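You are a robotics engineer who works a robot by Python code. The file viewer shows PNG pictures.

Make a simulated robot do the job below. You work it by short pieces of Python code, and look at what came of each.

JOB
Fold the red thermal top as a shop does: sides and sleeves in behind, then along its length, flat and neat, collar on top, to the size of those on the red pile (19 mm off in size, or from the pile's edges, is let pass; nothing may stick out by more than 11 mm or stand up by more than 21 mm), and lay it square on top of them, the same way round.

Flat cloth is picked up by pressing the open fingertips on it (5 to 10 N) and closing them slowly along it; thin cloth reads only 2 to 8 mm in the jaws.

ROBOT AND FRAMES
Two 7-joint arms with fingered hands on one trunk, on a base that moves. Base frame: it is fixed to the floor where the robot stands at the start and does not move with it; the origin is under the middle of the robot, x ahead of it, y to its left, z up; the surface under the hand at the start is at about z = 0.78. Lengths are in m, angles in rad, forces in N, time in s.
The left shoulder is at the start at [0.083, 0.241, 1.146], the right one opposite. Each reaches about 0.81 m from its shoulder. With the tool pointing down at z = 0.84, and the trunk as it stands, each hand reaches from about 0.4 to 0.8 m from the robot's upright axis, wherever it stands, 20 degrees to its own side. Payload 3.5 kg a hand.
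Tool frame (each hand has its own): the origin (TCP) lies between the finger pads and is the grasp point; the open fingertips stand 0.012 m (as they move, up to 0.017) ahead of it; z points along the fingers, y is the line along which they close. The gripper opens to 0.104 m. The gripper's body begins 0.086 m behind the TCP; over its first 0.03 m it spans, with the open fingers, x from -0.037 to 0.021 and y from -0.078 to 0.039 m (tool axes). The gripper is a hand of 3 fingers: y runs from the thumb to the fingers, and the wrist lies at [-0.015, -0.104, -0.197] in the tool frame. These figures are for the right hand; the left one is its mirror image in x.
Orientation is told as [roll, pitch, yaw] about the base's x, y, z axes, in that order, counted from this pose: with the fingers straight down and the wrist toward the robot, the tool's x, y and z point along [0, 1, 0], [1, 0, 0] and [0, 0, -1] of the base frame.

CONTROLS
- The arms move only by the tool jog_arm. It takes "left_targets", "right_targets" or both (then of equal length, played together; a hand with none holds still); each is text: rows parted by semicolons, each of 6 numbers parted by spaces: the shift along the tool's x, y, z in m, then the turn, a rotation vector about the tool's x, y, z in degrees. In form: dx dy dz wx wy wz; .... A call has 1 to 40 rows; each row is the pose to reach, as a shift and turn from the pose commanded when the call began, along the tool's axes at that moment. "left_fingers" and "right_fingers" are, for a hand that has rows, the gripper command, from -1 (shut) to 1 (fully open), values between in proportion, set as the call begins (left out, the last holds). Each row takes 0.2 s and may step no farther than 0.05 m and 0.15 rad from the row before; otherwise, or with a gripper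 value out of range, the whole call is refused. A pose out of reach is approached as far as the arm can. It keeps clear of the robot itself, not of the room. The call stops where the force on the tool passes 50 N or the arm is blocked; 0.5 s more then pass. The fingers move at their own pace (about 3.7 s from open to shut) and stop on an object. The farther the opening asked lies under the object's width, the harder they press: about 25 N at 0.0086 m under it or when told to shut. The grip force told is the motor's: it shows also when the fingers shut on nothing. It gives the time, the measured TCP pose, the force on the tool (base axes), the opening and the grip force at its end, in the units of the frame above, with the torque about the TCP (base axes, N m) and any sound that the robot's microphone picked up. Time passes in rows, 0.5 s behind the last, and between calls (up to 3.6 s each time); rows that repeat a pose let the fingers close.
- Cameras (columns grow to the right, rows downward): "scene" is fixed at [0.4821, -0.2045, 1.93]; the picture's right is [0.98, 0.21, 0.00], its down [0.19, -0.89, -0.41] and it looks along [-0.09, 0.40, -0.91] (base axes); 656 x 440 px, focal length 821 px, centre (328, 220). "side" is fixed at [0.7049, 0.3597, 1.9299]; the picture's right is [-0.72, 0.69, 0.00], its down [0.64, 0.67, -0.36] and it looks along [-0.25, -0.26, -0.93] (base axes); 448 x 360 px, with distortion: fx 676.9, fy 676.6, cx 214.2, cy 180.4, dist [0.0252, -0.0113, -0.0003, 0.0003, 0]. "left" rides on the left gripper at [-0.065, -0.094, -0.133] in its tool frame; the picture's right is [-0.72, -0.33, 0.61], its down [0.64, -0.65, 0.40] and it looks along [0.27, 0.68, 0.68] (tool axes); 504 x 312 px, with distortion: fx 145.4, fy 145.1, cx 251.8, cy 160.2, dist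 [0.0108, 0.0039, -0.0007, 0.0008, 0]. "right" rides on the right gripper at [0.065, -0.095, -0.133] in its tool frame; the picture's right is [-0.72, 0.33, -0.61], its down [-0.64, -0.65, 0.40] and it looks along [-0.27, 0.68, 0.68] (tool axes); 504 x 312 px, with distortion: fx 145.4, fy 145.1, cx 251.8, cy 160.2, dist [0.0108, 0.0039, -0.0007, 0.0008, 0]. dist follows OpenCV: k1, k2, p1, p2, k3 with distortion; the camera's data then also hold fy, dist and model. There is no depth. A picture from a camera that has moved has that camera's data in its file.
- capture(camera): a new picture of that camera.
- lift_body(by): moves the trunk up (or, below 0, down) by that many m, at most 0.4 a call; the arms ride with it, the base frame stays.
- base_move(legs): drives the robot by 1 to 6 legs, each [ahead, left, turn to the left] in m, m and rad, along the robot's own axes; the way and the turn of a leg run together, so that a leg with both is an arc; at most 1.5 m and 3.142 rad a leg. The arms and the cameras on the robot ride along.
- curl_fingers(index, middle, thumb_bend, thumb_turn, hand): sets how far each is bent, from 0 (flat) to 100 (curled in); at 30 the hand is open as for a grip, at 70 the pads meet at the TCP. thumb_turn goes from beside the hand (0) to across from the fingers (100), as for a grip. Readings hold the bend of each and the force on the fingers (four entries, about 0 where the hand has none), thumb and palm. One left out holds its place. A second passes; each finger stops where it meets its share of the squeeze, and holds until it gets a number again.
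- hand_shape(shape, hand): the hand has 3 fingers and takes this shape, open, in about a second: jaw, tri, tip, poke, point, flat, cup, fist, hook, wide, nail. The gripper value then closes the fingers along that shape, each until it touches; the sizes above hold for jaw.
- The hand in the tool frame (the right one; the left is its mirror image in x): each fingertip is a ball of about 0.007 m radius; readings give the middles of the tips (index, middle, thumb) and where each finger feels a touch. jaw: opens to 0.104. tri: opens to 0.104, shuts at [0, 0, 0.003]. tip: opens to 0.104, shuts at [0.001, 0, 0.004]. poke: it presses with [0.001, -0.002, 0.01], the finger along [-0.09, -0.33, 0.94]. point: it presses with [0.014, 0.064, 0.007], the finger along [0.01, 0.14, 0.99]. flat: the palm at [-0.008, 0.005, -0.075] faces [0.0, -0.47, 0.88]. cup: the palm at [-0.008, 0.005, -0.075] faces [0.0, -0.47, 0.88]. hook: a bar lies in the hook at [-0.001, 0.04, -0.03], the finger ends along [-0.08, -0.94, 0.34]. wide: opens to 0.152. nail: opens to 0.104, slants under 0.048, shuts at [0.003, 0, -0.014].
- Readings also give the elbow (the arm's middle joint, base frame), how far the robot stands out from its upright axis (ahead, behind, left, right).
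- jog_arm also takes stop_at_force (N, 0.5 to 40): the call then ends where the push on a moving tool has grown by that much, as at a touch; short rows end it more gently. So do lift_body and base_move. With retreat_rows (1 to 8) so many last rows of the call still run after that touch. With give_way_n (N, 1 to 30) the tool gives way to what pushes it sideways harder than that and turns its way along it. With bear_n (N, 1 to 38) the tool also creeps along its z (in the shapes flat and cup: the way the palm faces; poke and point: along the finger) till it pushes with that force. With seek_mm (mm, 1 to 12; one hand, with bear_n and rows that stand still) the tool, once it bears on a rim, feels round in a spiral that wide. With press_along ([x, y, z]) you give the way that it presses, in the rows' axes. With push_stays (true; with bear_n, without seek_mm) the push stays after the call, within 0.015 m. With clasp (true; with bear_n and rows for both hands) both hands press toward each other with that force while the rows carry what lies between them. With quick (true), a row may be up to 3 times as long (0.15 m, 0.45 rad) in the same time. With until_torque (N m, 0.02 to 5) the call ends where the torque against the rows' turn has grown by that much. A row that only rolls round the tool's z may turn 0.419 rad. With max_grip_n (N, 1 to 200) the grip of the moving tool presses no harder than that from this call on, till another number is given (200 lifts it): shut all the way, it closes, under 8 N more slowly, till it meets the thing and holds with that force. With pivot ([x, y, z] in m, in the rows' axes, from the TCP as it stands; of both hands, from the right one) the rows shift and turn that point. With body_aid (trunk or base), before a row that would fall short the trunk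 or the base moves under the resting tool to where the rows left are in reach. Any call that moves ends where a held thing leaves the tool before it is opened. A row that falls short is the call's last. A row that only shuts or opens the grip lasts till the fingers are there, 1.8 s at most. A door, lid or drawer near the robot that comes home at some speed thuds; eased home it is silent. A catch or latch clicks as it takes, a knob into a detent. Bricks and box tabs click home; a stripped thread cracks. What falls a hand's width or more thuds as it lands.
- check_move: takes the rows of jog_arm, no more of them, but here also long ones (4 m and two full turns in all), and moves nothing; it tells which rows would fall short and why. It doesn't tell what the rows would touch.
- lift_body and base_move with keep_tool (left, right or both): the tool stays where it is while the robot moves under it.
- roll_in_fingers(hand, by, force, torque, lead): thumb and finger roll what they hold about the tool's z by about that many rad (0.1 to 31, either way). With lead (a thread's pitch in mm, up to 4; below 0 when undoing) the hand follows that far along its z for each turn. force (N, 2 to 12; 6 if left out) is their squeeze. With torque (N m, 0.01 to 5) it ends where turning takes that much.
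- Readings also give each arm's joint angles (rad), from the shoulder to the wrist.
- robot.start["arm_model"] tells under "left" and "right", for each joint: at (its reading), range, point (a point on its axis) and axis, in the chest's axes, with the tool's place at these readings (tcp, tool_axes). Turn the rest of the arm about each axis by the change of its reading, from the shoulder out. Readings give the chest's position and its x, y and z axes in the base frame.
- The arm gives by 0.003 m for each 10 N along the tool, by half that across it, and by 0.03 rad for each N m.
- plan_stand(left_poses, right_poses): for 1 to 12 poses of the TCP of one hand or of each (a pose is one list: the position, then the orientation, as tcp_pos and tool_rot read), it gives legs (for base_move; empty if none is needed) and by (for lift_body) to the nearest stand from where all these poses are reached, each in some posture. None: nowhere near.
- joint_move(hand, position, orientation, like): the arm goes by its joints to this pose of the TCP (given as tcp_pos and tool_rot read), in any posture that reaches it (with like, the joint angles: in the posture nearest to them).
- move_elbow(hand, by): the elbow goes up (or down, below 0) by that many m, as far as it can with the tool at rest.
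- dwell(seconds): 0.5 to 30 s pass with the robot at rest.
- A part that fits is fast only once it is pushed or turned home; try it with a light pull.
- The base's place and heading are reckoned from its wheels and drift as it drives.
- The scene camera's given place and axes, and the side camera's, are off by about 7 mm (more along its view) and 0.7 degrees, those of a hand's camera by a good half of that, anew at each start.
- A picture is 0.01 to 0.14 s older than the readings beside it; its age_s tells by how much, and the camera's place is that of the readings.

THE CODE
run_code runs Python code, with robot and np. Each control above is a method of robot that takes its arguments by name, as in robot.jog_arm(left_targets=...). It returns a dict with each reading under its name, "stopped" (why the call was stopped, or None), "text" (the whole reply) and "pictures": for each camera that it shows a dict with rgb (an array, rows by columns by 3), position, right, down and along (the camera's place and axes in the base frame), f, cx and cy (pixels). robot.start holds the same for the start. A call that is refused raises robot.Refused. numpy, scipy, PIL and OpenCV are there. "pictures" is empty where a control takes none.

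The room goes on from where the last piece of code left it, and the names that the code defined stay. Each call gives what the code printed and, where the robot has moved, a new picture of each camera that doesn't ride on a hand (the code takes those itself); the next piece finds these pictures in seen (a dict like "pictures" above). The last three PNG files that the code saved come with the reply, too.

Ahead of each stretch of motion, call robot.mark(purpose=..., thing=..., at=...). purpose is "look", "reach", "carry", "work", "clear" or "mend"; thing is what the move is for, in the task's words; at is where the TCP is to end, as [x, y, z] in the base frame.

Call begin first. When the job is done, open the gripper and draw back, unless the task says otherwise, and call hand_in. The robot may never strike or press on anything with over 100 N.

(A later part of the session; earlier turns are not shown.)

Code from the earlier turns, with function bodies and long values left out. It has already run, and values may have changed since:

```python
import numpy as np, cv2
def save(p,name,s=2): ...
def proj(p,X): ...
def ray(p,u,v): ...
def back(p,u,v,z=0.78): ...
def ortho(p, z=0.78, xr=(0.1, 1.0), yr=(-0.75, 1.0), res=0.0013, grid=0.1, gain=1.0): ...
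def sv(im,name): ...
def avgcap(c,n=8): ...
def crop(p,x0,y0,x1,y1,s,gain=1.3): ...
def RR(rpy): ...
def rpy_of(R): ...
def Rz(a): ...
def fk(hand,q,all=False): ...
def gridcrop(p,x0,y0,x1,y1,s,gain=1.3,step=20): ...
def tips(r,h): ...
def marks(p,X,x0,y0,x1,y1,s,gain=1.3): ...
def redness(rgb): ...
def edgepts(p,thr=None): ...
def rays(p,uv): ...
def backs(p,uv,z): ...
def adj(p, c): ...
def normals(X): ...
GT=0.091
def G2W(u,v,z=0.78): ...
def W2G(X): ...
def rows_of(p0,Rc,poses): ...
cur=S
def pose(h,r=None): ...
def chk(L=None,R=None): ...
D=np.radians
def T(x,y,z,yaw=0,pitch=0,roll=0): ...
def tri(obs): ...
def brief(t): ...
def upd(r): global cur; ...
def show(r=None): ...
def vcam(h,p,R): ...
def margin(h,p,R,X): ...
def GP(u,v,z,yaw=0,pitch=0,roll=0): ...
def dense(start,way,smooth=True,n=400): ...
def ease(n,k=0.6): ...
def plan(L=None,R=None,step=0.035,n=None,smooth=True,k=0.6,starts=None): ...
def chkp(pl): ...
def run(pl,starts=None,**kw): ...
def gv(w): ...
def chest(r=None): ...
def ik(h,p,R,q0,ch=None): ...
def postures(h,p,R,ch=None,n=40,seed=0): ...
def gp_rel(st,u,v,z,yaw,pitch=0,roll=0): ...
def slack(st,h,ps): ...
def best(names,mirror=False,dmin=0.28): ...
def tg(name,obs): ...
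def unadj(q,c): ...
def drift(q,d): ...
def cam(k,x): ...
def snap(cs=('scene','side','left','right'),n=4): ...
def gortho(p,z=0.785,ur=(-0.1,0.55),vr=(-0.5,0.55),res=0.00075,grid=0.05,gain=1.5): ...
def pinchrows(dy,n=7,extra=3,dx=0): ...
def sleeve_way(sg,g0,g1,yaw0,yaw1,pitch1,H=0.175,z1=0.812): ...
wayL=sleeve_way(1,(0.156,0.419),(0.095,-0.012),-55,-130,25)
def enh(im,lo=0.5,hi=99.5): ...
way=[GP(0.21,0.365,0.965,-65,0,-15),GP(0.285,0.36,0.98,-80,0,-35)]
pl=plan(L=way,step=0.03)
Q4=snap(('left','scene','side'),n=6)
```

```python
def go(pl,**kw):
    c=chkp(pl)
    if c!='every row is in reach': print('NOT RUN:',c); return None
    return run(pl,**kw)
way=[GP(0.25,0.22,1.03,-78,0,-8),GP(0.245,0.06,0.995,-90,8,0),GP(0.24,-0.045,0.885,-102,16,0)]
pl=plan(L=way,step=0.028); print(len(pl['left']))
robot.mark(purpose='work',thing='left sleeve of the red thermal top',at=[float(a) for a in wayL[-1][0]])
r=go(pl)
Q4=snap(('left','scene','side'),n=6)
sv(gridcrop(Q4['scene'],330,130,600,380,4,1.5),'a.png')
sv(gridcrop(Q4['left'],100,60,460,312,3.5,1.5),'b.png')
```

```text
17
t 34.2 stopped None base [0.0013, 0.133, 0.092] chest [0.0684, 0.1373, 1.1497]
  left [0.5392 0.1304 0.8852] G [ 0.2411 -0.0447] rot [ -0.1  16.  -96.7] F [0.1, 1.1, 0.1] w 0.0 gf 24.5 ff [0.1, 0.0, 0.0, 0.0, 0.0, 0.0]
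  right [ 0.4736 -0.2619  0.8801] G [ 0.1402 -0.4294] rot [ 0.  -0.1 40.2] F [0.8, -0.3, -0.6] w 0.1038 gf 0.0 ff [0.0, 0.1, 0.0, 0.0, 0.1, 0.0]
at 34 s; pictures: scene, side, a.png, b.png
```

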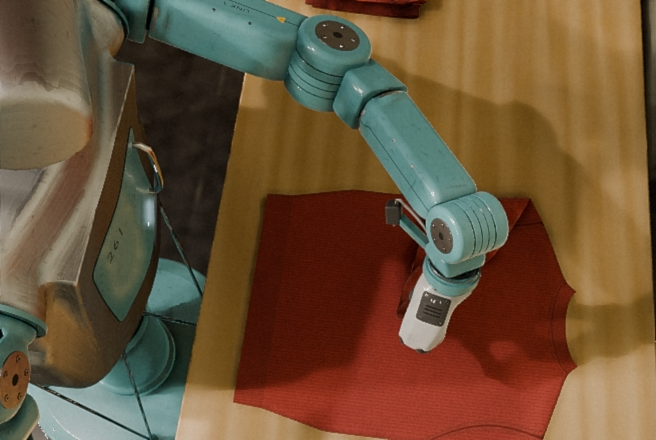

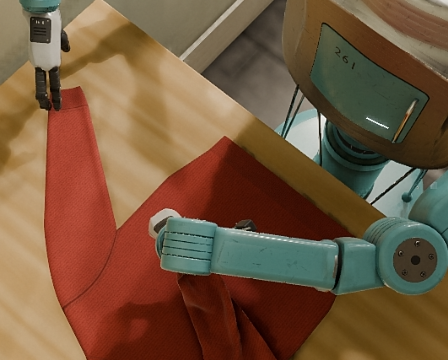

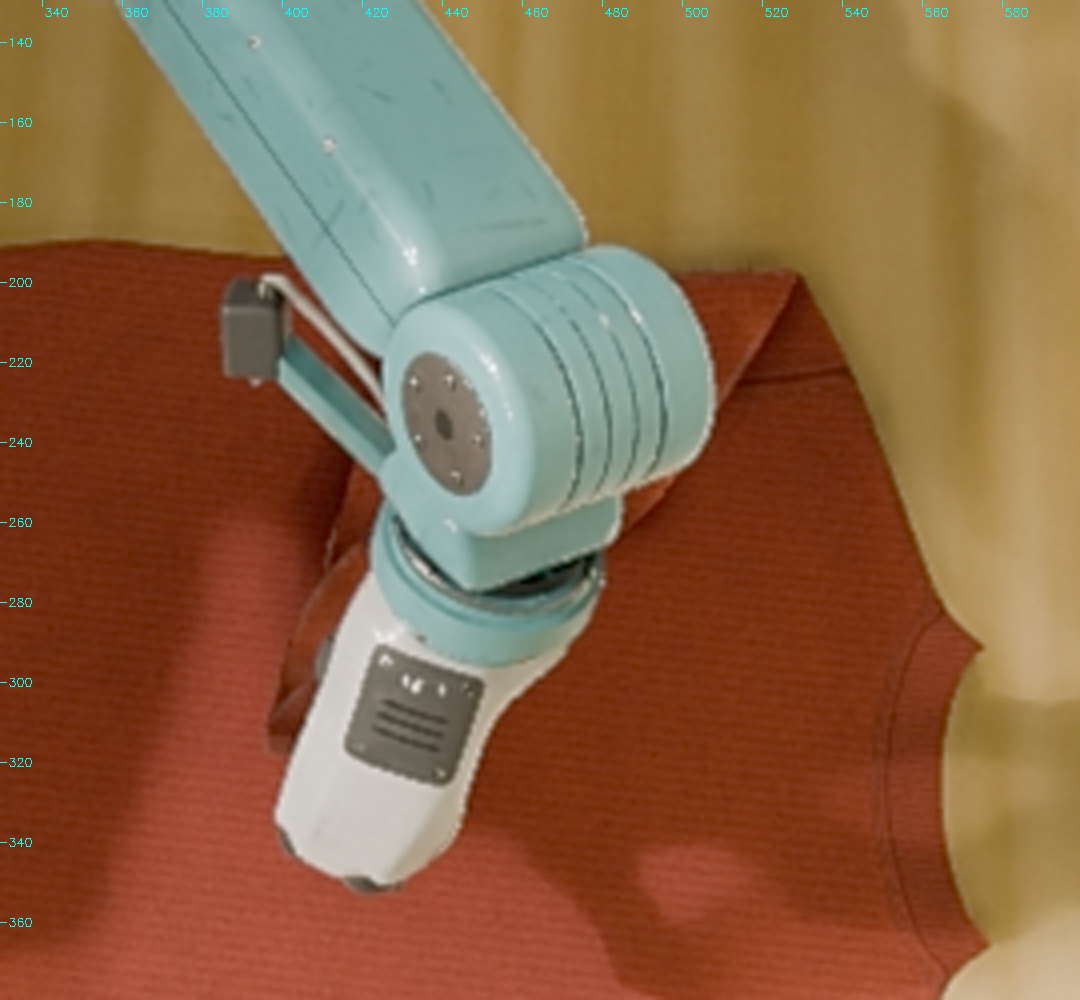

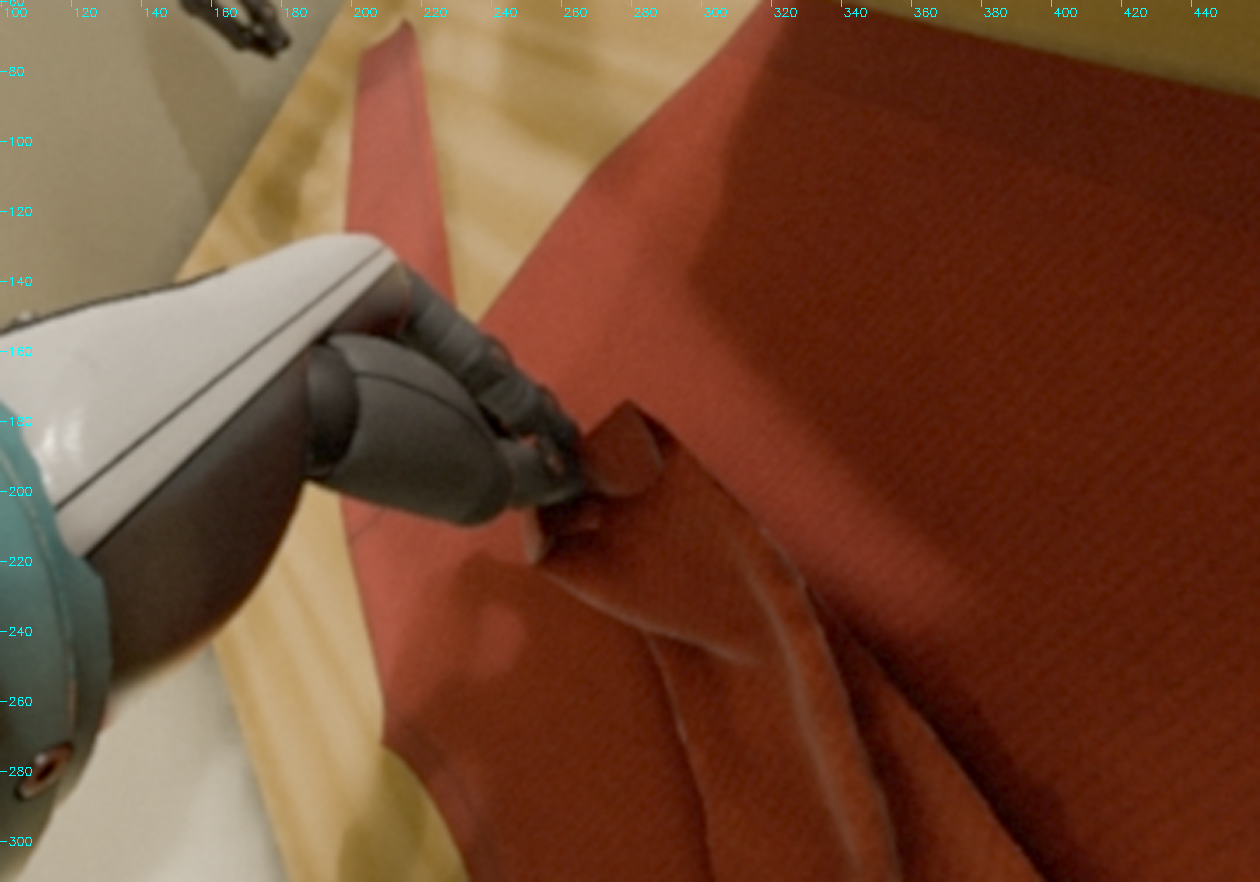

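```python
way=[GP(0.205,-0.058,0.845,-110,22),GP(0.15,-0.048,0.826,-120,28),GP(0.092,-0.016,0.812,-130,32)]
pl=plan(L=way,step=0.02); print(len(pl['left']))
r=go(pl)
Q4=snap(('left','scene','side'),n=6)
sv(gridcrop(Q4['left'],100,60,460,312,3.5,1.5),'a.png')
sv(np.hstack([gortho(Q4['scene'],vr=(-0.25,0.3),ur=(-0.05,0.52)),gortho(Q4['side'],vr=(-0.25,0.3),ur=(-0.05,0.52))]),'b.png')
```

```text
10
t 36.8 stopped None base [0.0013, 0.133, 0.092] chest [0.0684, 0.1371, 1.1499]
  left [0.3889 0.1456 0.8119] G [ 0.0928 -0.0159] rot [   0.2   32.1 -124.6] F [1.1, 1.0, -0.5] w 0.0 gf 25.5 ff [0.1, 0.0, 0.0, 0.1, 0.1, 0.0]
  right [ 0.4736 -0.2619  0.8799] G [ 0.1402 -0.4294] rot [ 0.1 -0.1 40.2] F [-0.1, -0.5, -0.9] w 0.1038 gf 0.1 ff [0.1, 0.0, 0.0, 0.1, 0.0, 0.0]
at 37 s; pictures: scene, side, a.png, b.png
```

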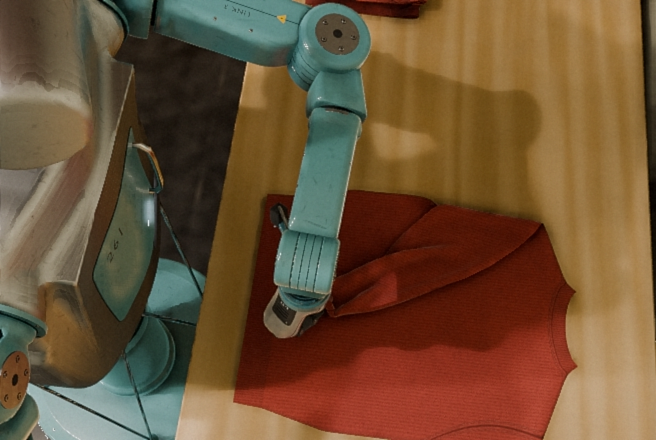

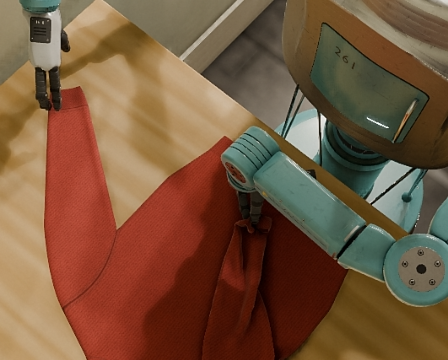

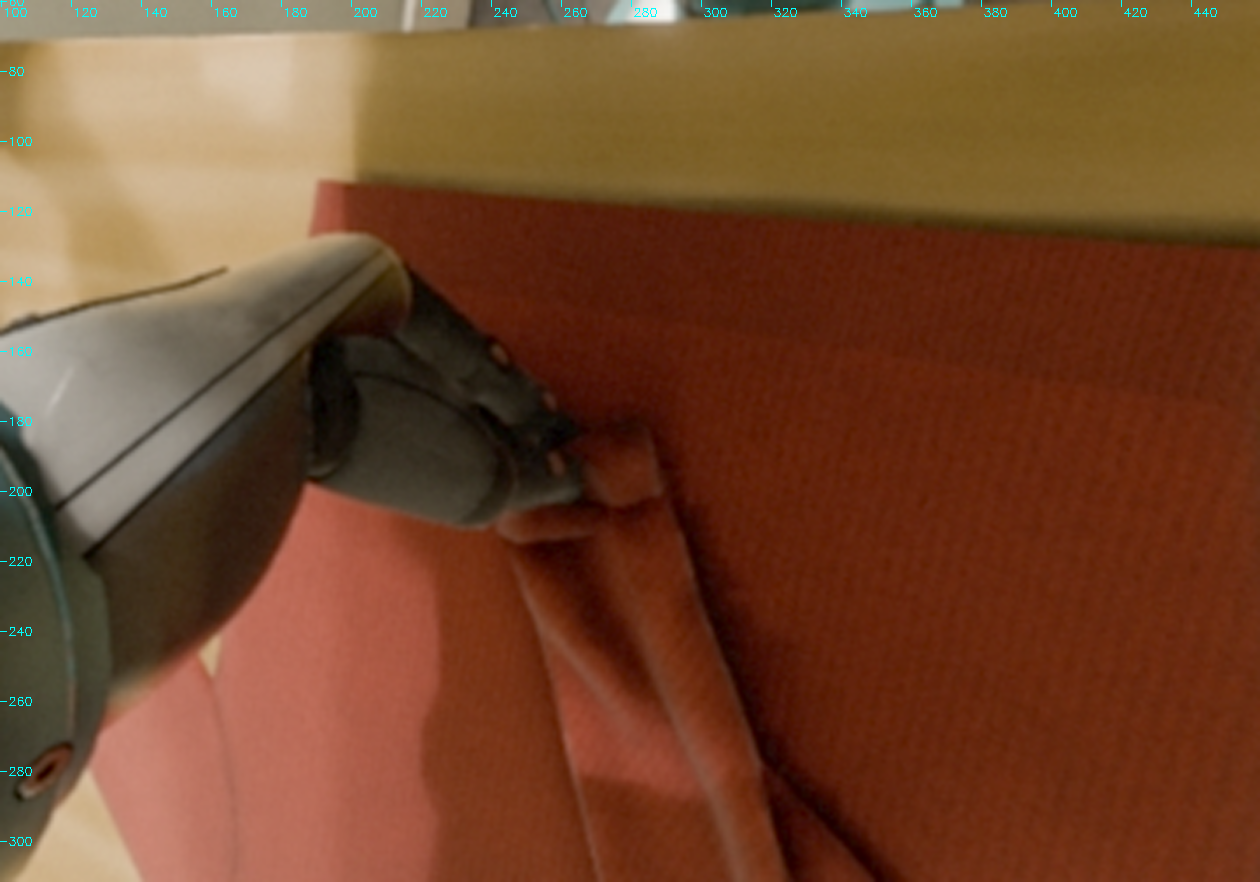

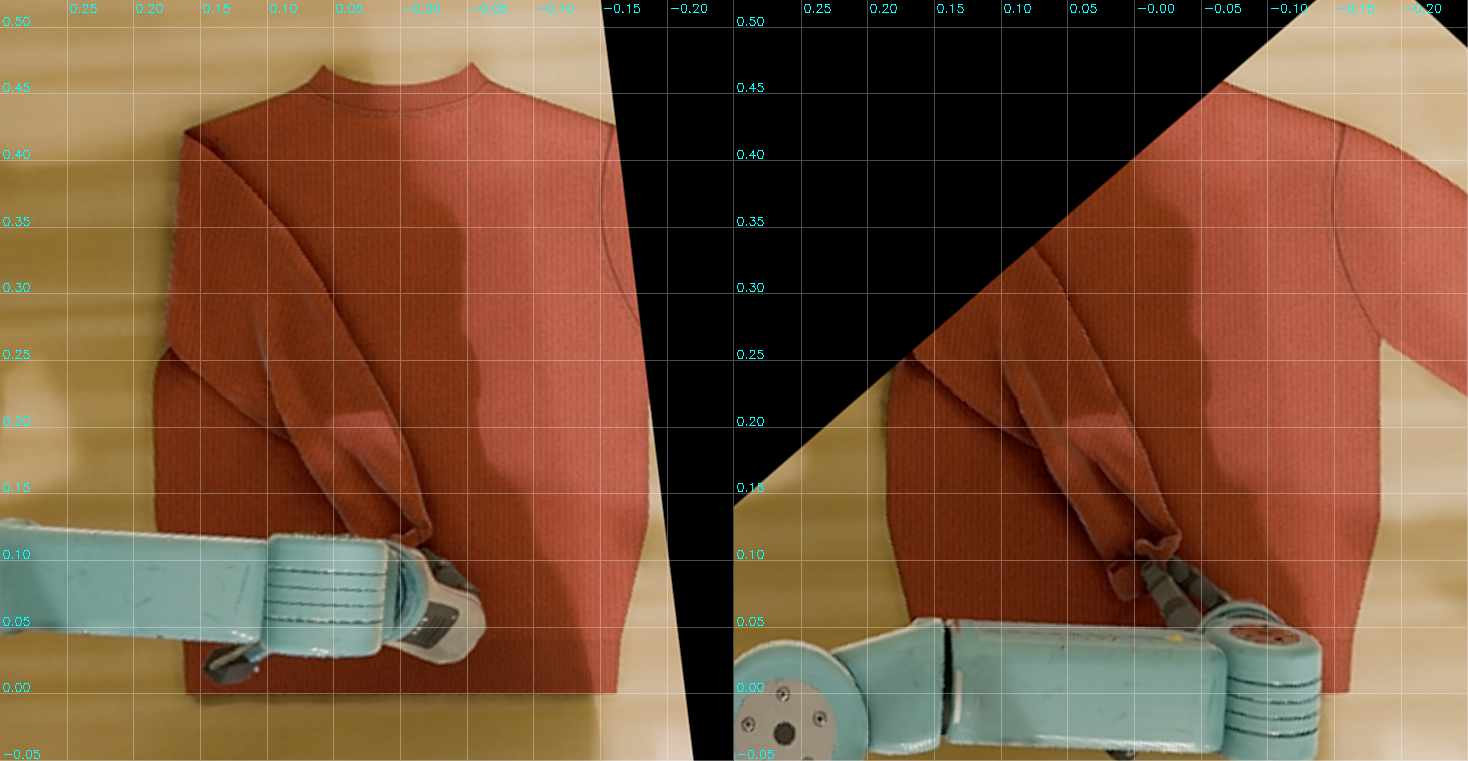

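```python
way=[GP(0.102,-0.030,0.822,-132,32),GP(0.113,-0.046,0.812,-134,34)]
r=go(plan(L=way,n=5))
Q4=snap(('left','scene','side'),n=6)
sv(gridcrop(Q4['left'],100,60,460,312,3.5,1.5),'a.png')
sv(np.hstack([gortho(Q4['scene'],vr=(-0.25,0.3),ur=(-0.05,0.52)),gortho(Q4['side'],vr=(-0.25,0.3),ur=(-0.05,0.52))]),'b.png')
```

```text
t 38.2 stopped None base [0.0013, 0.133, 0.092] chest [0.0685, 0.1371, 1.1498]
  left [0.4118 0.1173 0.8121] G [ 0.1131 -0.0462] rot [-1.000e-01  3.390e+01 -1.288e+02] F [0.4, 1.1, -0.1] w 0.0 gf 24.7 ff [0.0, 0.1, 0.0, 0.1, 0.0, 0.0]
  right [ 0.4736 -0.262   0.8799] G [ 0.1401 -0.4295] rot [ 0.  -0.1 40.2] F [-0.1, -0.4, -1.2] w 0.1038 gf 0.0 ff [0.0, 0.0, 0.0, 0.0, 0.0, 0.0]
at 38 s; pictures: scene, side, a.png, b.png
```

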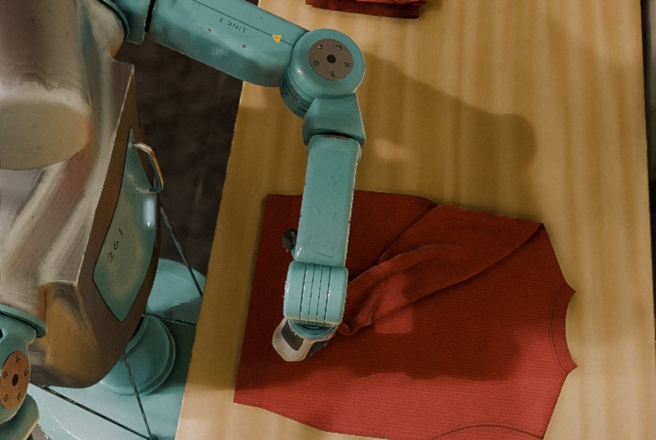

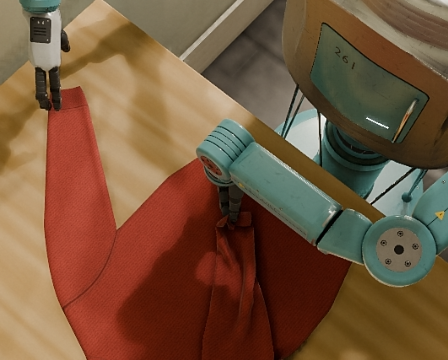

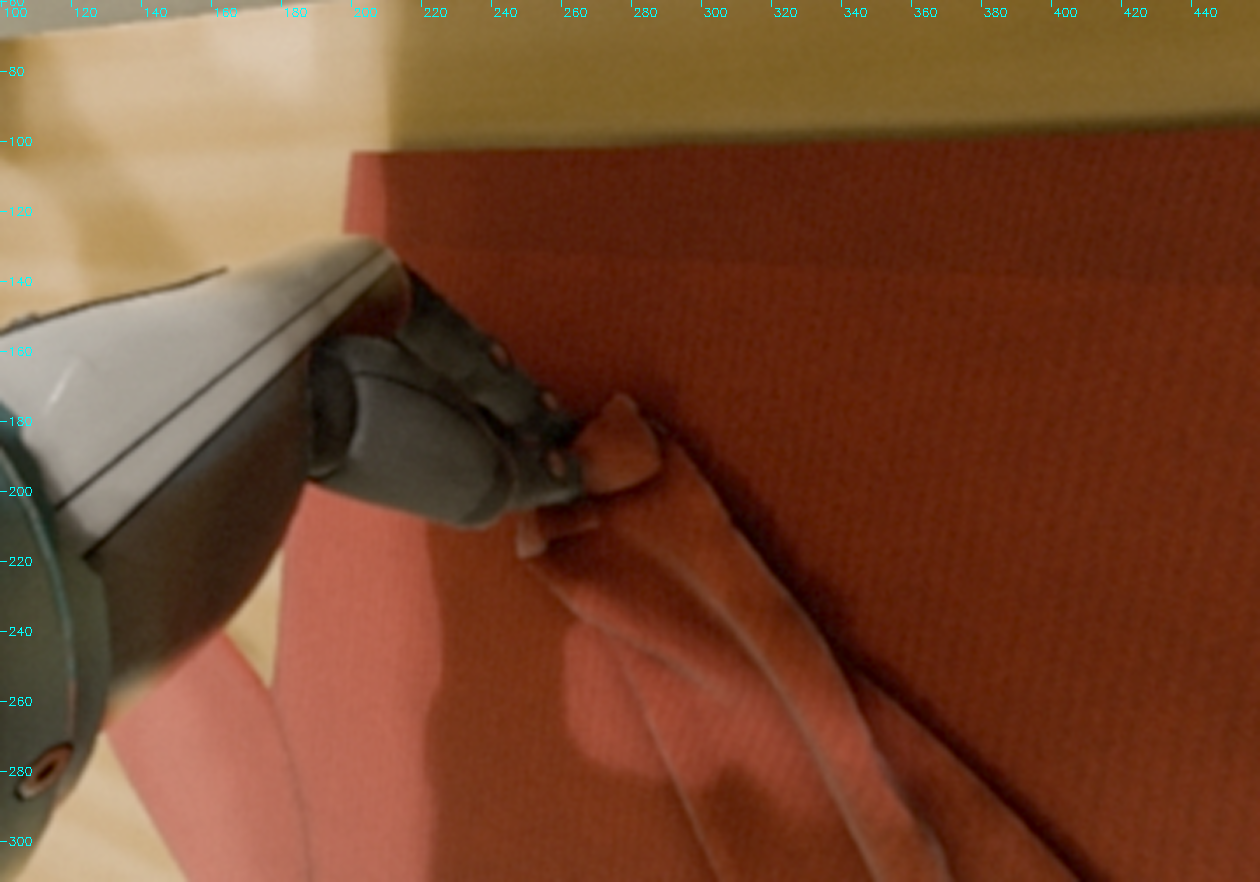

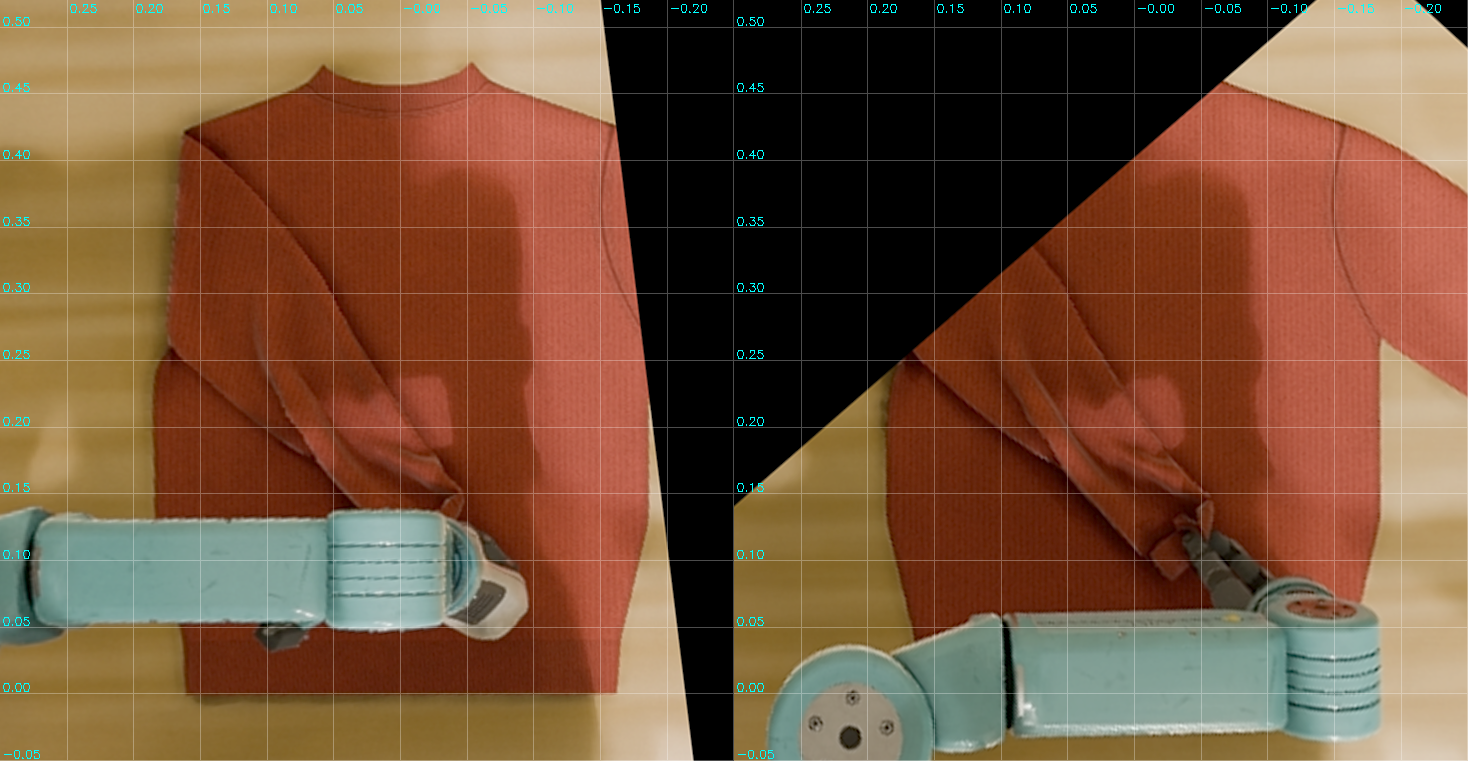

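```python
p,R=pose('left'); fwd=R[:,1].copy(); fwd[2]=0; fwd/=np.linalg.norm(fwd)
pl={'left':[(p+[0,0,0.002],R),(p+[0,0,0.005],R),(p+[0,0,0.007]+0.002*fwd,R),(p+[0,0,0.009]+0.008*fwd,R),(p+[0,0,0.011]+0.018*fwd,R),(p+[0,0,0.015]+0.03*fwd,R),(p+[0,0,0.026]+0.042*fwd,R),(p+[0,0,0.045]+0.048*fwd,R)]}
robot.mark(purpose='clear',thing='left sleeve of the red thermal top',at=[float(a) for a in pl['left'][-1][0]])
r=go(pl,left_fingers=gv(0.034))
Q4=snap(('left','scene','side'),n=6)
sv(gridcrop(Q4['left'],160,100,460,312,4.5,1.7),'a.png')
sv(np.hstack([gortho(Q4['scene'],vr=(-0.25,0.3),ur=(-0.05,0.52)),gortho(Q4['side'],vr=(-0.25,0.3),ur=(-0.05,0.52))]),'b.png')
```

```text
t 40.2 stopped None base [0.0013, 0.133, 0.092] chest [0.0683, 0.1372, 1.1498]
  left [0.3808 0.0795 0.8569] G [ 0.0788 -0.081 ] rot [   0.    34.  -128.7] F [1.1, 0.9, -0.3] w 0.0353 gf 0.0 ff [0.0, 0.0, 0.1, 0.0, 0.1, 0.0]
  right [ 0.4736 -0.262   0.88  ] G [ 0.1401 -0.4295] rot [ 0.  -0.1 40.2] F [-0.2, -0.2, -1.1] w 0.1038 gf 0.1 ff [0.0, 0.1, 0.1, 0.0, 0.1, 0.0]
at 40 s; pictures: scene, side, a.png, b.png
```

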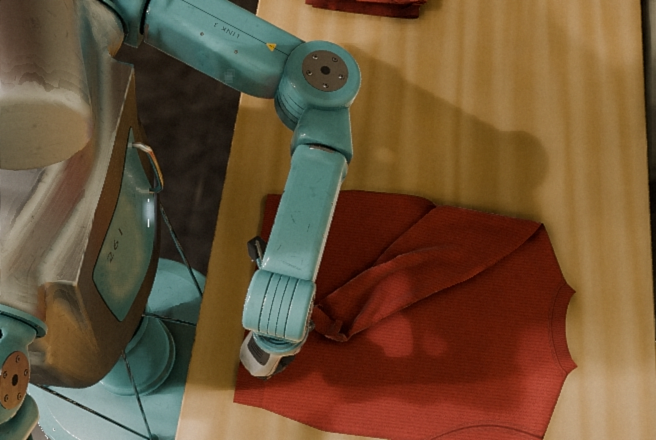

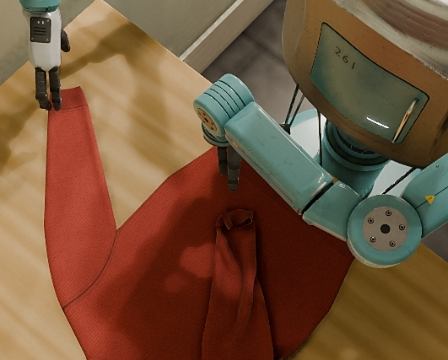

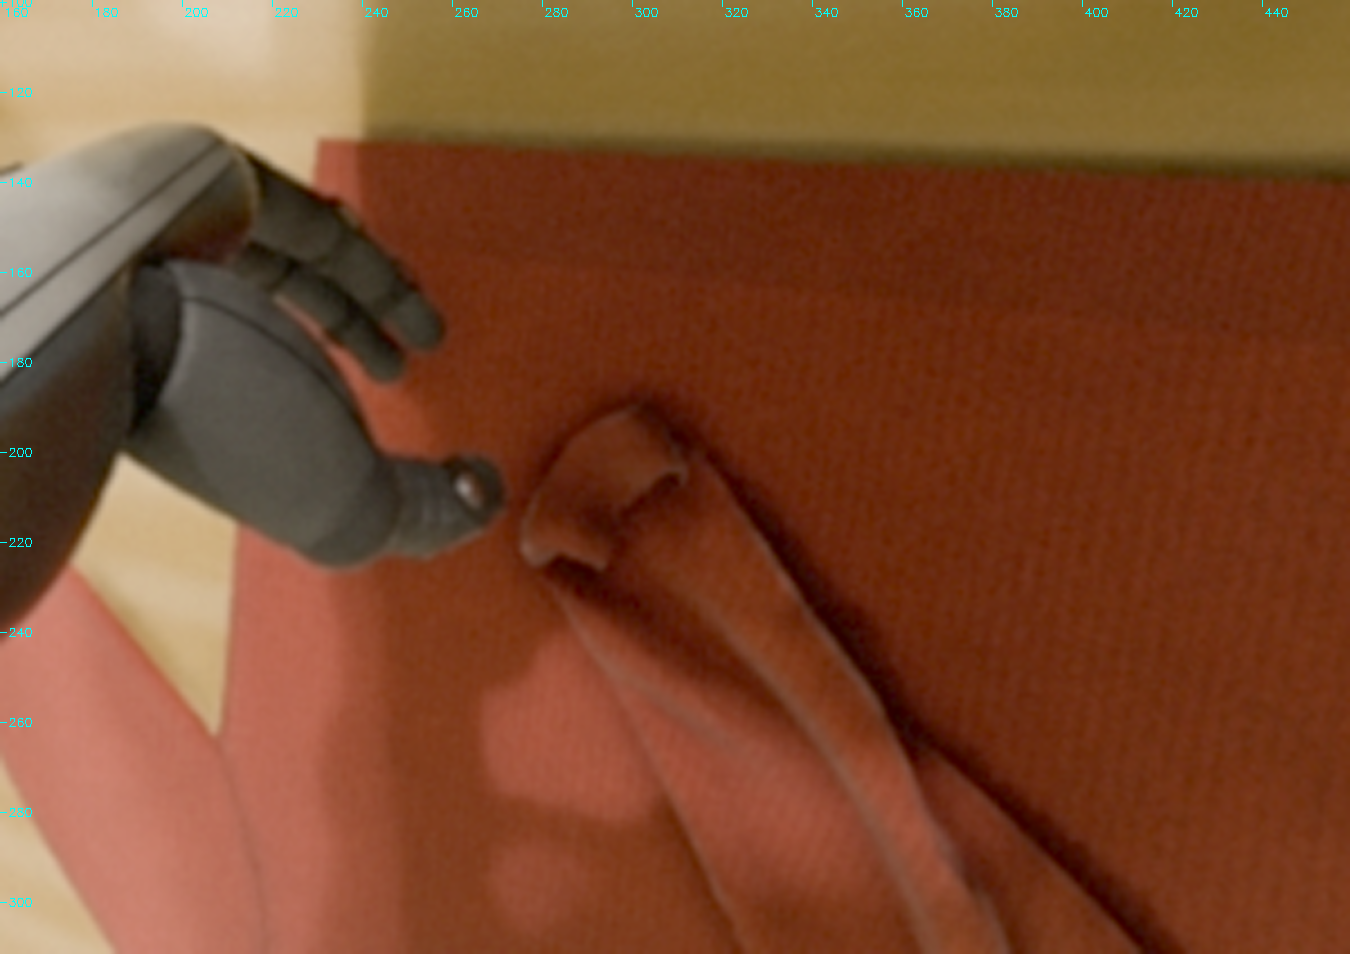

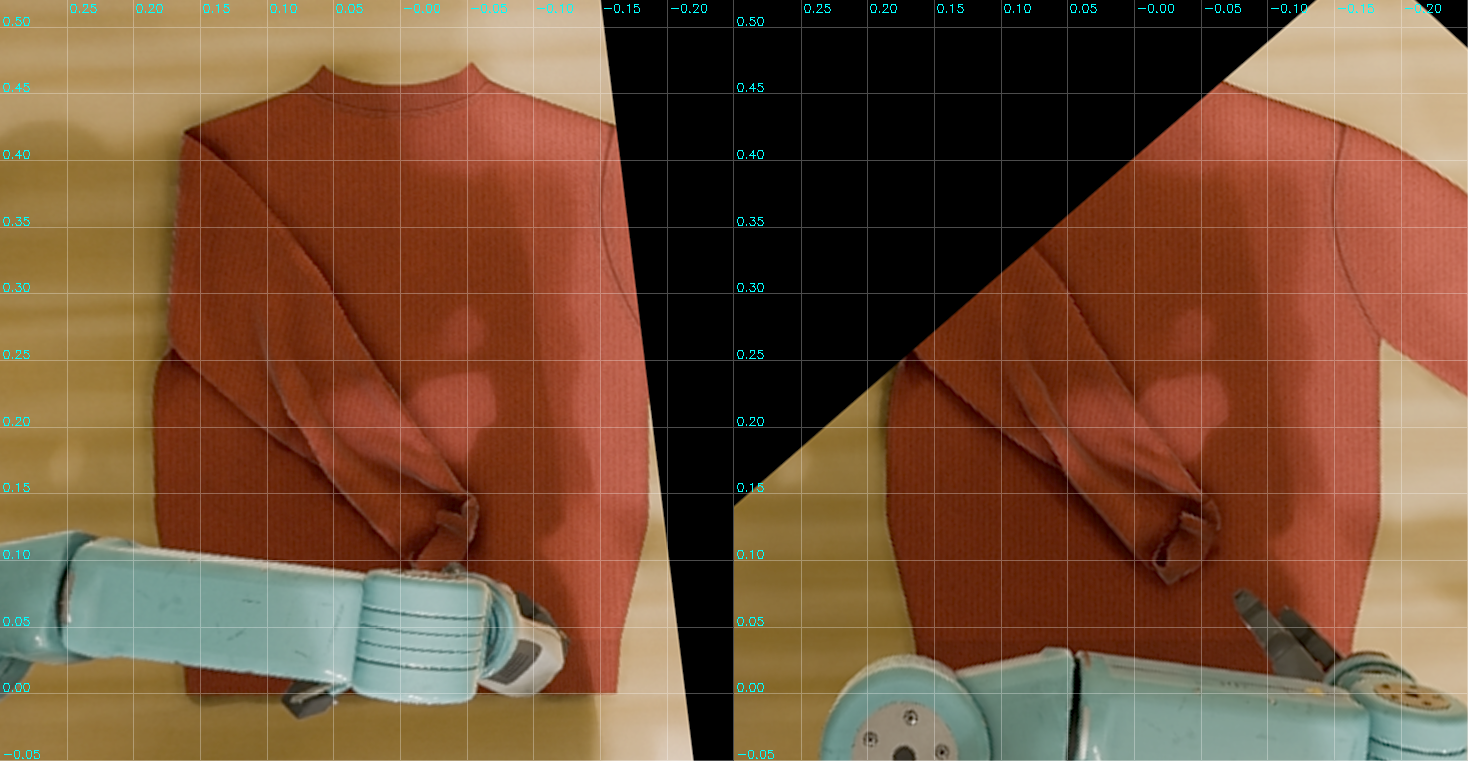

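```python
Q5=snap(('left','scene','side'),n=12)
sv(np.hstack([gridcrop(Q5['scene'],300,290,380,360,9,1.9,10),gridcrop(Q5['side'],200,195,270,265,9,1.9,10)]),'a.png')
def stereo(Q,ur,vr,a='scene',b='side',zs=np.arange(0.778,0.84,0.001),res=0.001,win=5):
    def feat(c,z):
        im=gortho(Q[c],z,ur,vr,res,0,1.0).astype(np.float32); g=np.log(im[...,0]*0.7+im[...,1]+8)
        return cv2.GaussianBlur(g,(0,0),1.0)-cv2.GaussianBlur(g,(0,0),5)
    sc=[]
    for z in zs:
        A,B=feat(a,z),feat(b,z); G=lambda x:cv2.GaussianBlur(x,(0,0),win)
        sc.append(G(A*B)/np.sqrt(G(A*A)*G(B*B)+1e-8))
    sc=np.array(sc); return zs[sc.argmax(0)],sc.max(0)
def hview(Q,ur,vr,z=0.79,thr=0.5,s=3,zmax=0.83,**kw):
    Z,C=stereo(Q,ur,vr,**kw)
    col=cv2.applyColorMap(np.clip((Z-0.78)/(zmax-0.78)*255,0,255).astype(np.uint8),cv2.COLORMAP_JET)[...,::-1].copy(); col[C<thr]=40
    col=cv2.resize(col,None,fx=s,fy=s,interpolation=cv2.INTER_NEAREST)
    for i in range(10,Z.shape[0],20):
        for j in range(10,Z.shape[1],20):
            if C[i,j]>thr: cv2.putText(col,str(int(round((Z[i,j]-0.78)*1000))),(j*s-8,i*s+4),0,0.45,(255,255,255),1)
    im=gortho(Q[kw.get('a','scene')],z,ur,vr,0.001/s); H=min(len(im),len(col))
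    return np.hstack([im[:H],col[:H]])
sv(hview(Q5,(0.07,0.3),(-0.09,0.15)),'b.png')
```

```text
at 40 s; pictures: a.png, b.png
```

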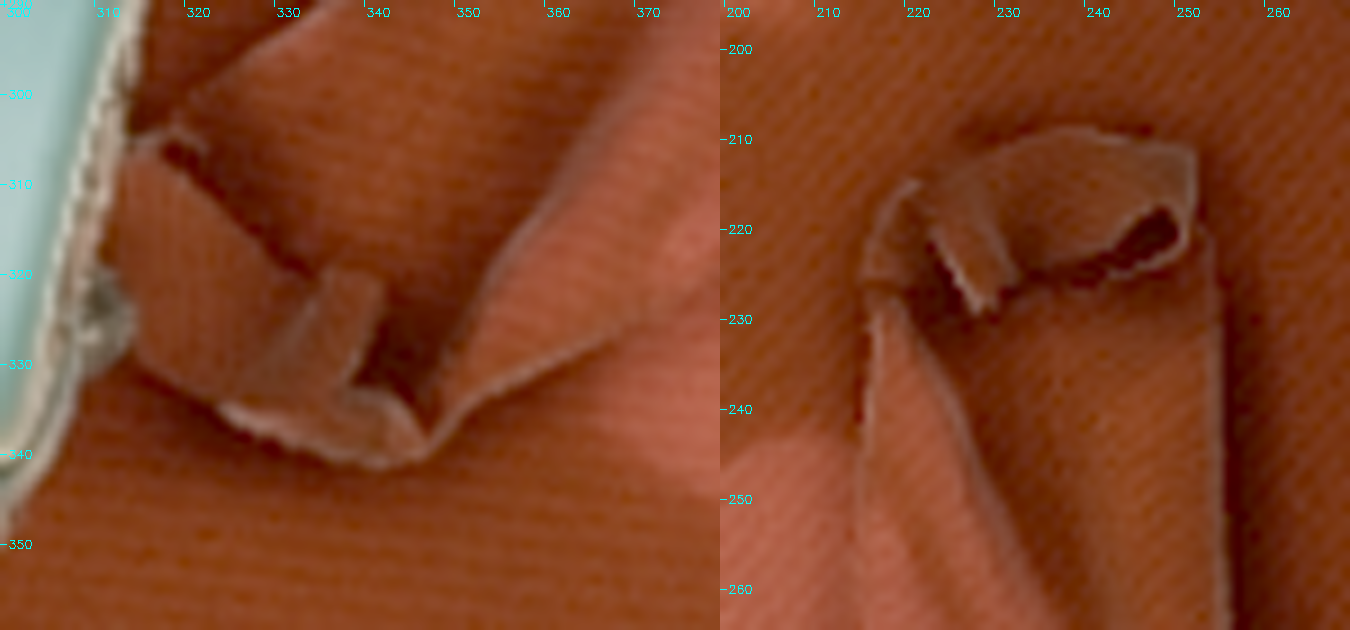

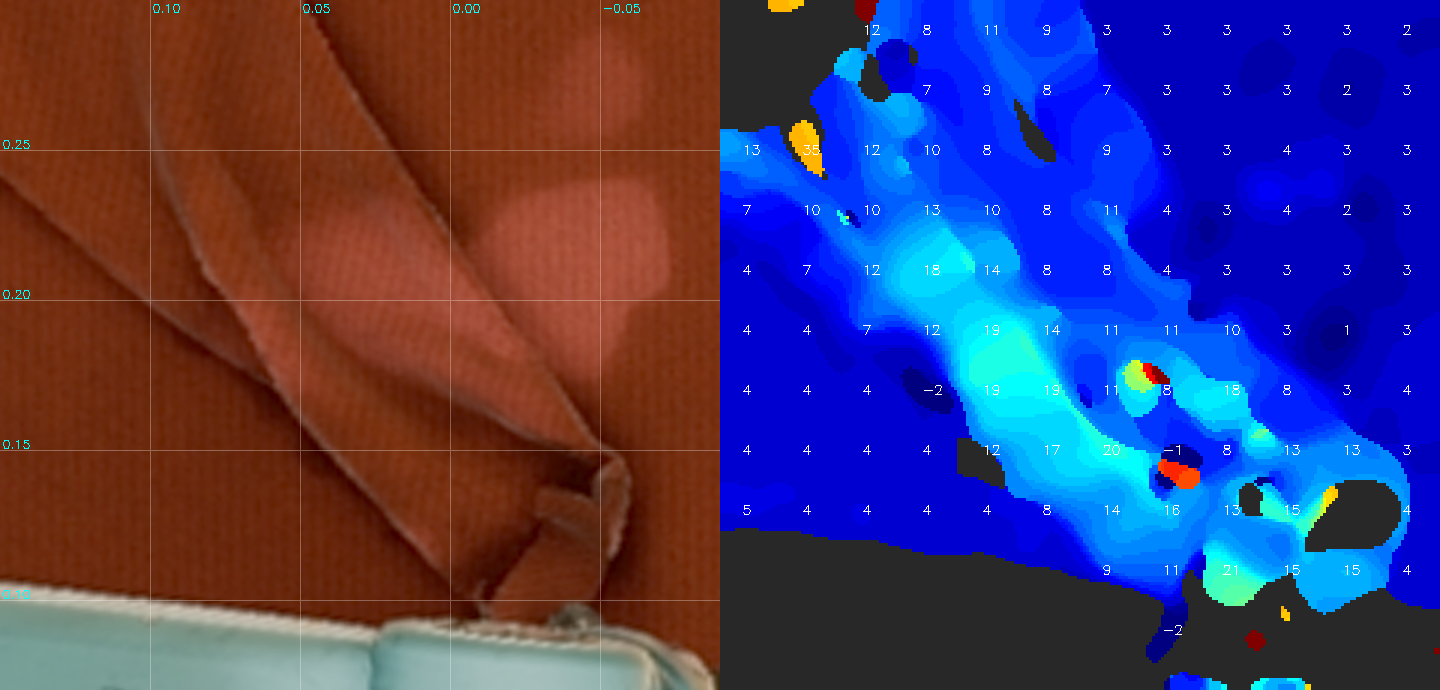

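```python
def tipGP(h,u,v,zb,yaw,pitch=0,roll=0,tip=None):
    # pose that puts the bottom of the two fingertips at (u,v,zb)
    R=GP(0,0,0,yaw,pitch,roll)[1]; t=np.mean(cur[h+'_fingertips'][:2],0) if tip is None else np.array(tip)
    return G2W(u,v,zb+0.007)-R@t,R
way=[tipGP('left',0.15,0.0,0.84,-138,30),tipGP('left',0.222,0.083,0.805,-142,30),tipGP('left',0.213,0.076,0.790,-142,30)]
a=plan(L=way,step=0.03,k=0.5)
way2=[tipGP('left',0.18,0.051,0.789,-140,30),tipGP('left',0.152,0.018,0.789,-136,30),tipGP('left',0.128,-0.016,0.7885,-134,30),tipGP('left',0.103,-0.046,0.7885,-134,30),tipGP('left',0.082,-0.068,0.7885,-134,30),tipGP('left',0.072,-0.078,0.80,-134,30),tipGP('left',0.07,-0.08,0.83,-134,30)]
b=plan(L=way2,step=0.013,k=0.2,starts={'left':way[-1]})
pl={'left':a['left']+b['left']}; print(len(pl['left']))
robot.mark(purpose='work',thing='left sleeve of the red thermal top (smooth it flat)',at=[float(x) for x in way2[-1][0]])
r=go(pl)
Q5=snap(('left','scene','side'),n=10)
sv(gridcrop(Q5['left'],160,100,460,312,4.5,1.7),'a.png')
sv(hview(Q5,(0.05,0.3),(-0.1,0.15)),'b.png')
```

```text
28
t 46.3 stopped None base [0.0013, 0.133, 0.092] chest [0.0681, 0.1371, 1.1506]
  left [0.3821 0.097  0.8532] G [ 0.0817 -0.0637] rot [ 1.000e-01  3.010e+01 -1.289e+02] F [0.7, 0.8, -0.5] w 0.0353 gf 0.0 ff [0.0, 0.1, 0.0, 0.0, 0.0, 0.0]
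  right [ 0.4736 -0.262   0.8799] G [ 0.1401 -0.4295] rot [ 0.1 -0.1 40.2] F [-0.1, 0.0, -0.1] w 0.1038 gf 0.2 ff [0.0, 0.0, 0.1, 0.0, 0.0, 0.0]
at 46 s; pictures: scene, side, a.png, b.png
```

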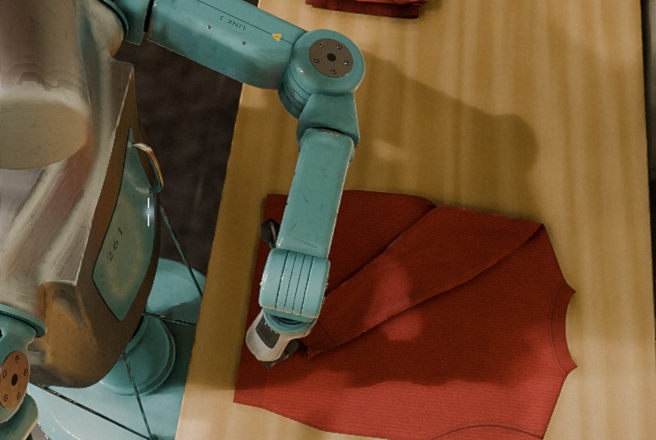

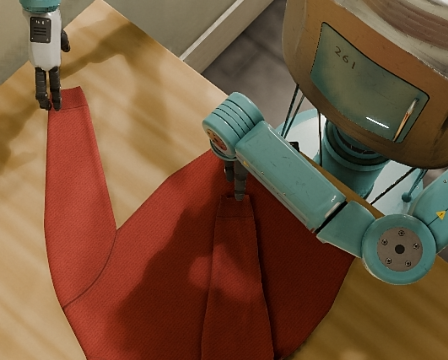

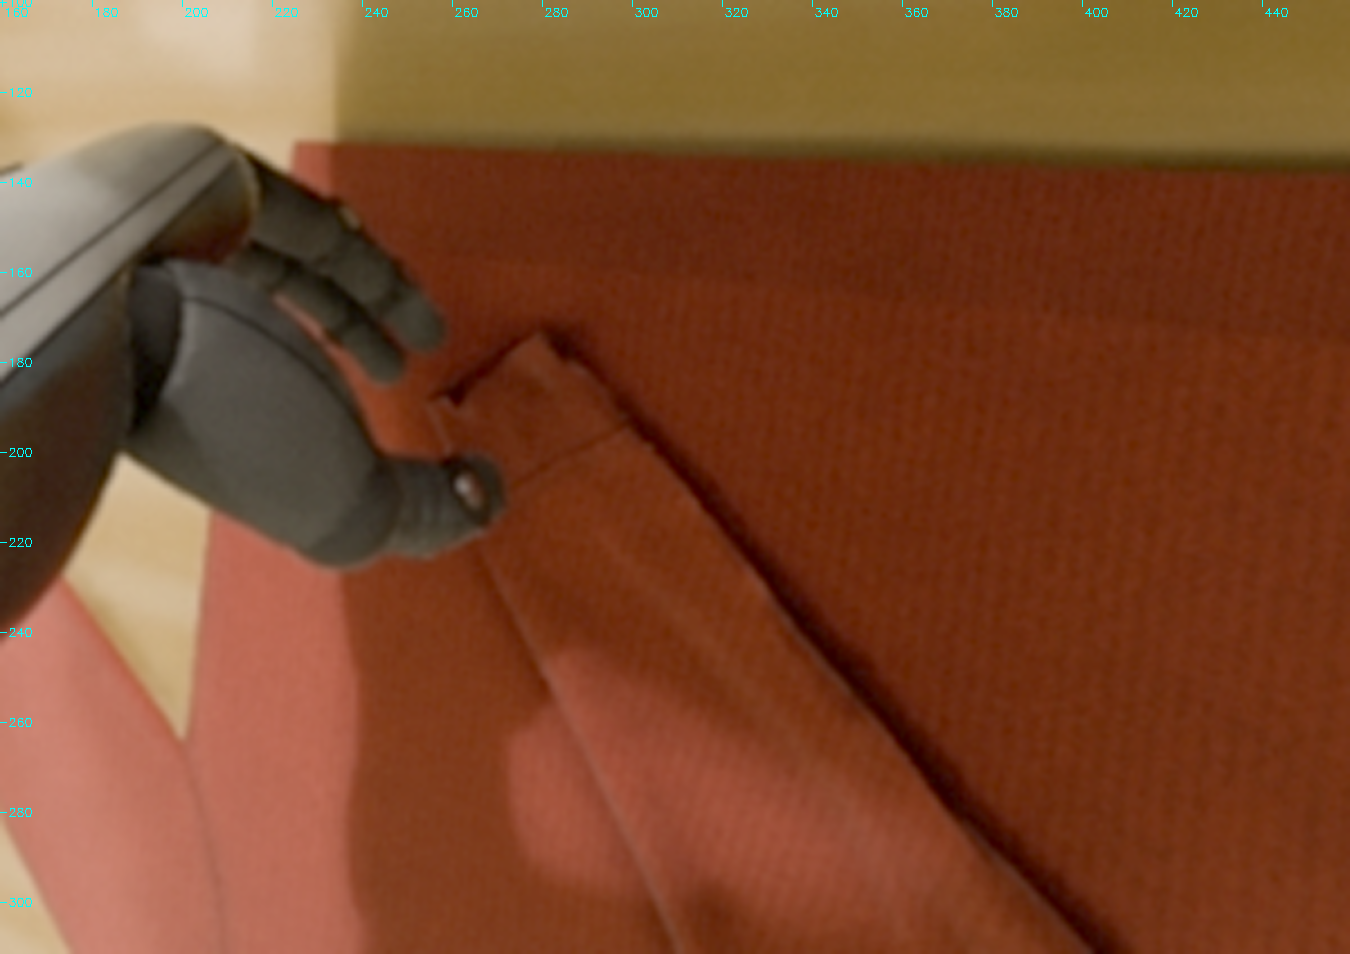

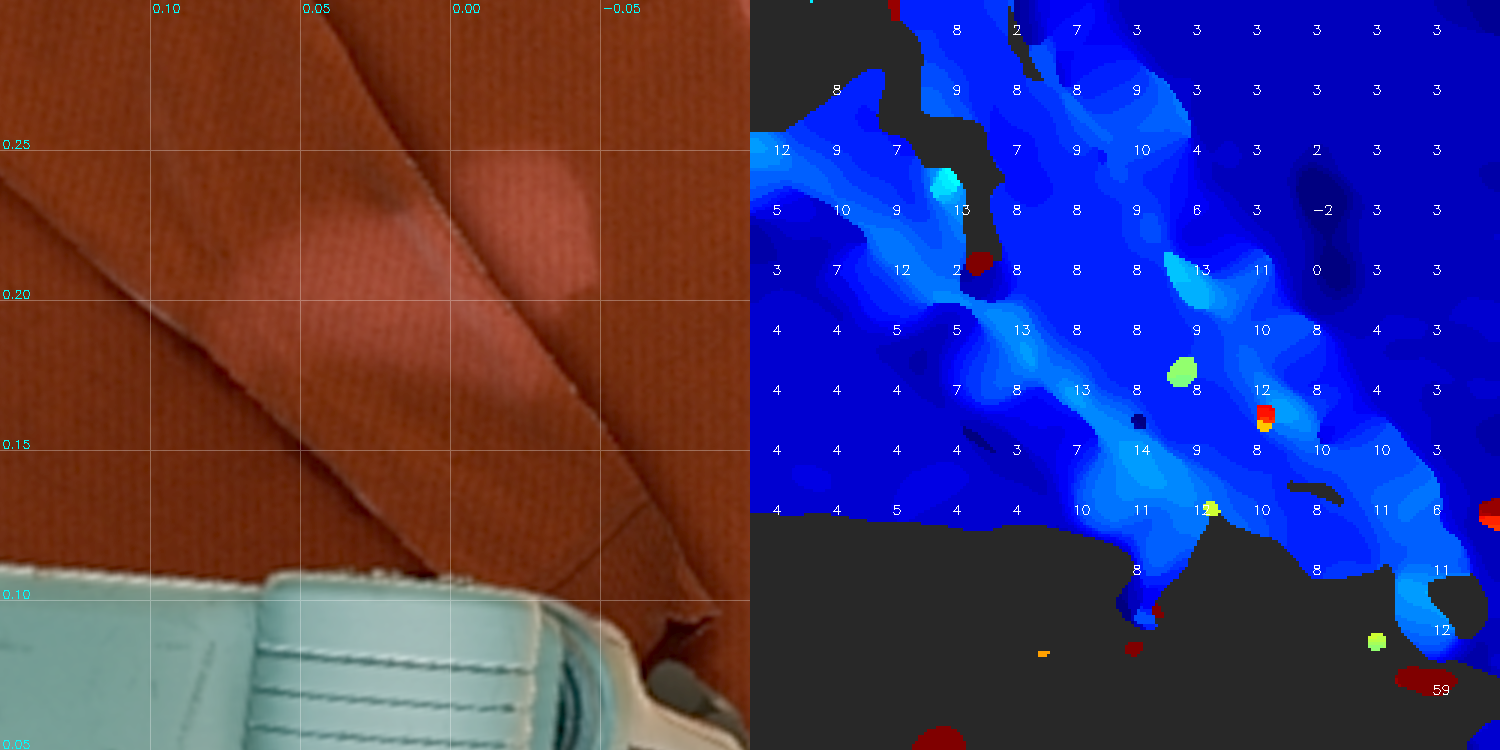

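```python
def basepose(r=None):
    r=r or cur; Cp,Ca=chest(r); hd=np.arctan2(-Ca[0,1],Ca[1,1]); off=np.sqrt(max(0,1-Ca[2,2]**2))*0.3605
    return np.array([Cp[0]-off*np.cos(hd),Cp[1]-off*np.sin(hd),hd])
def goto(u,v,hd,**kw):
    b=basepose(); tgt=G2W(u,v)[:2]; dth=GT+D(hd)-b[2]
    al=Rz(-(b[2]+dth/2))[:2,:2]@(tgt-b[:2]); al=al/np.sinc(dth/2/np.pi)
    r=upd(robot.base_move(legs=[[float(al[0]),float(al[1]),float(dth)]],**kw)); show(); b=basepose(); print('base G',W2G(b[:2]).round(3),np.degrees(b[2]-GT).round(1)); return r
print(W2G(basepose()[:2]))
for uv in [(50.6,90),(80,86)]: print('cuff R',W2G(back(Q5['side'],*uv,0.784)).round(4))
robot.mark(purpose='reach',thing='right sleeve of the red thermal top',at=[float(a) for a in G2W(0.146,-0.437,0.805)])
goto(-0.29,0.062,0)
sv(gridcrop(snap(('side',))['side'],20,40,140,160,8,1.3,10),'a.png')
```

```text
[-0.29083423  0.00482802]
cuff R [ 0.1476 -0.4741]
cuff R [ 0.1044 -0.4381]
t 47.5 stopped None base [0.0006, 0.1857, 0.084] chest [0.0641, 0.1942, 1.1506]
  left [0.3778 0.1536 0.853 ] G [ 0.0825 -0.0069] rot [ 1.00e-01  3.01e+01 -1.29e+02] F [0.6, 1.0, 0.0] w 0.0353 gf 0.1 ff [0.0, 0.1, 0.0, 0.0, 0.0, 0.0]
  right [ 0.4692 -0.2054  0.8802] G [ 0.1409 -0.3727] rot [ 0.  -0.1 40.2] F [0.4, -0.4, -0.1] w 0.1038 gf 0.1 ff [0.1, 0.0, 0.1, 0.0, 0.0, 0.1]
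base G [-0.29   0.062] -0.1
at 47 s; pictures: scene, side, a.png
```

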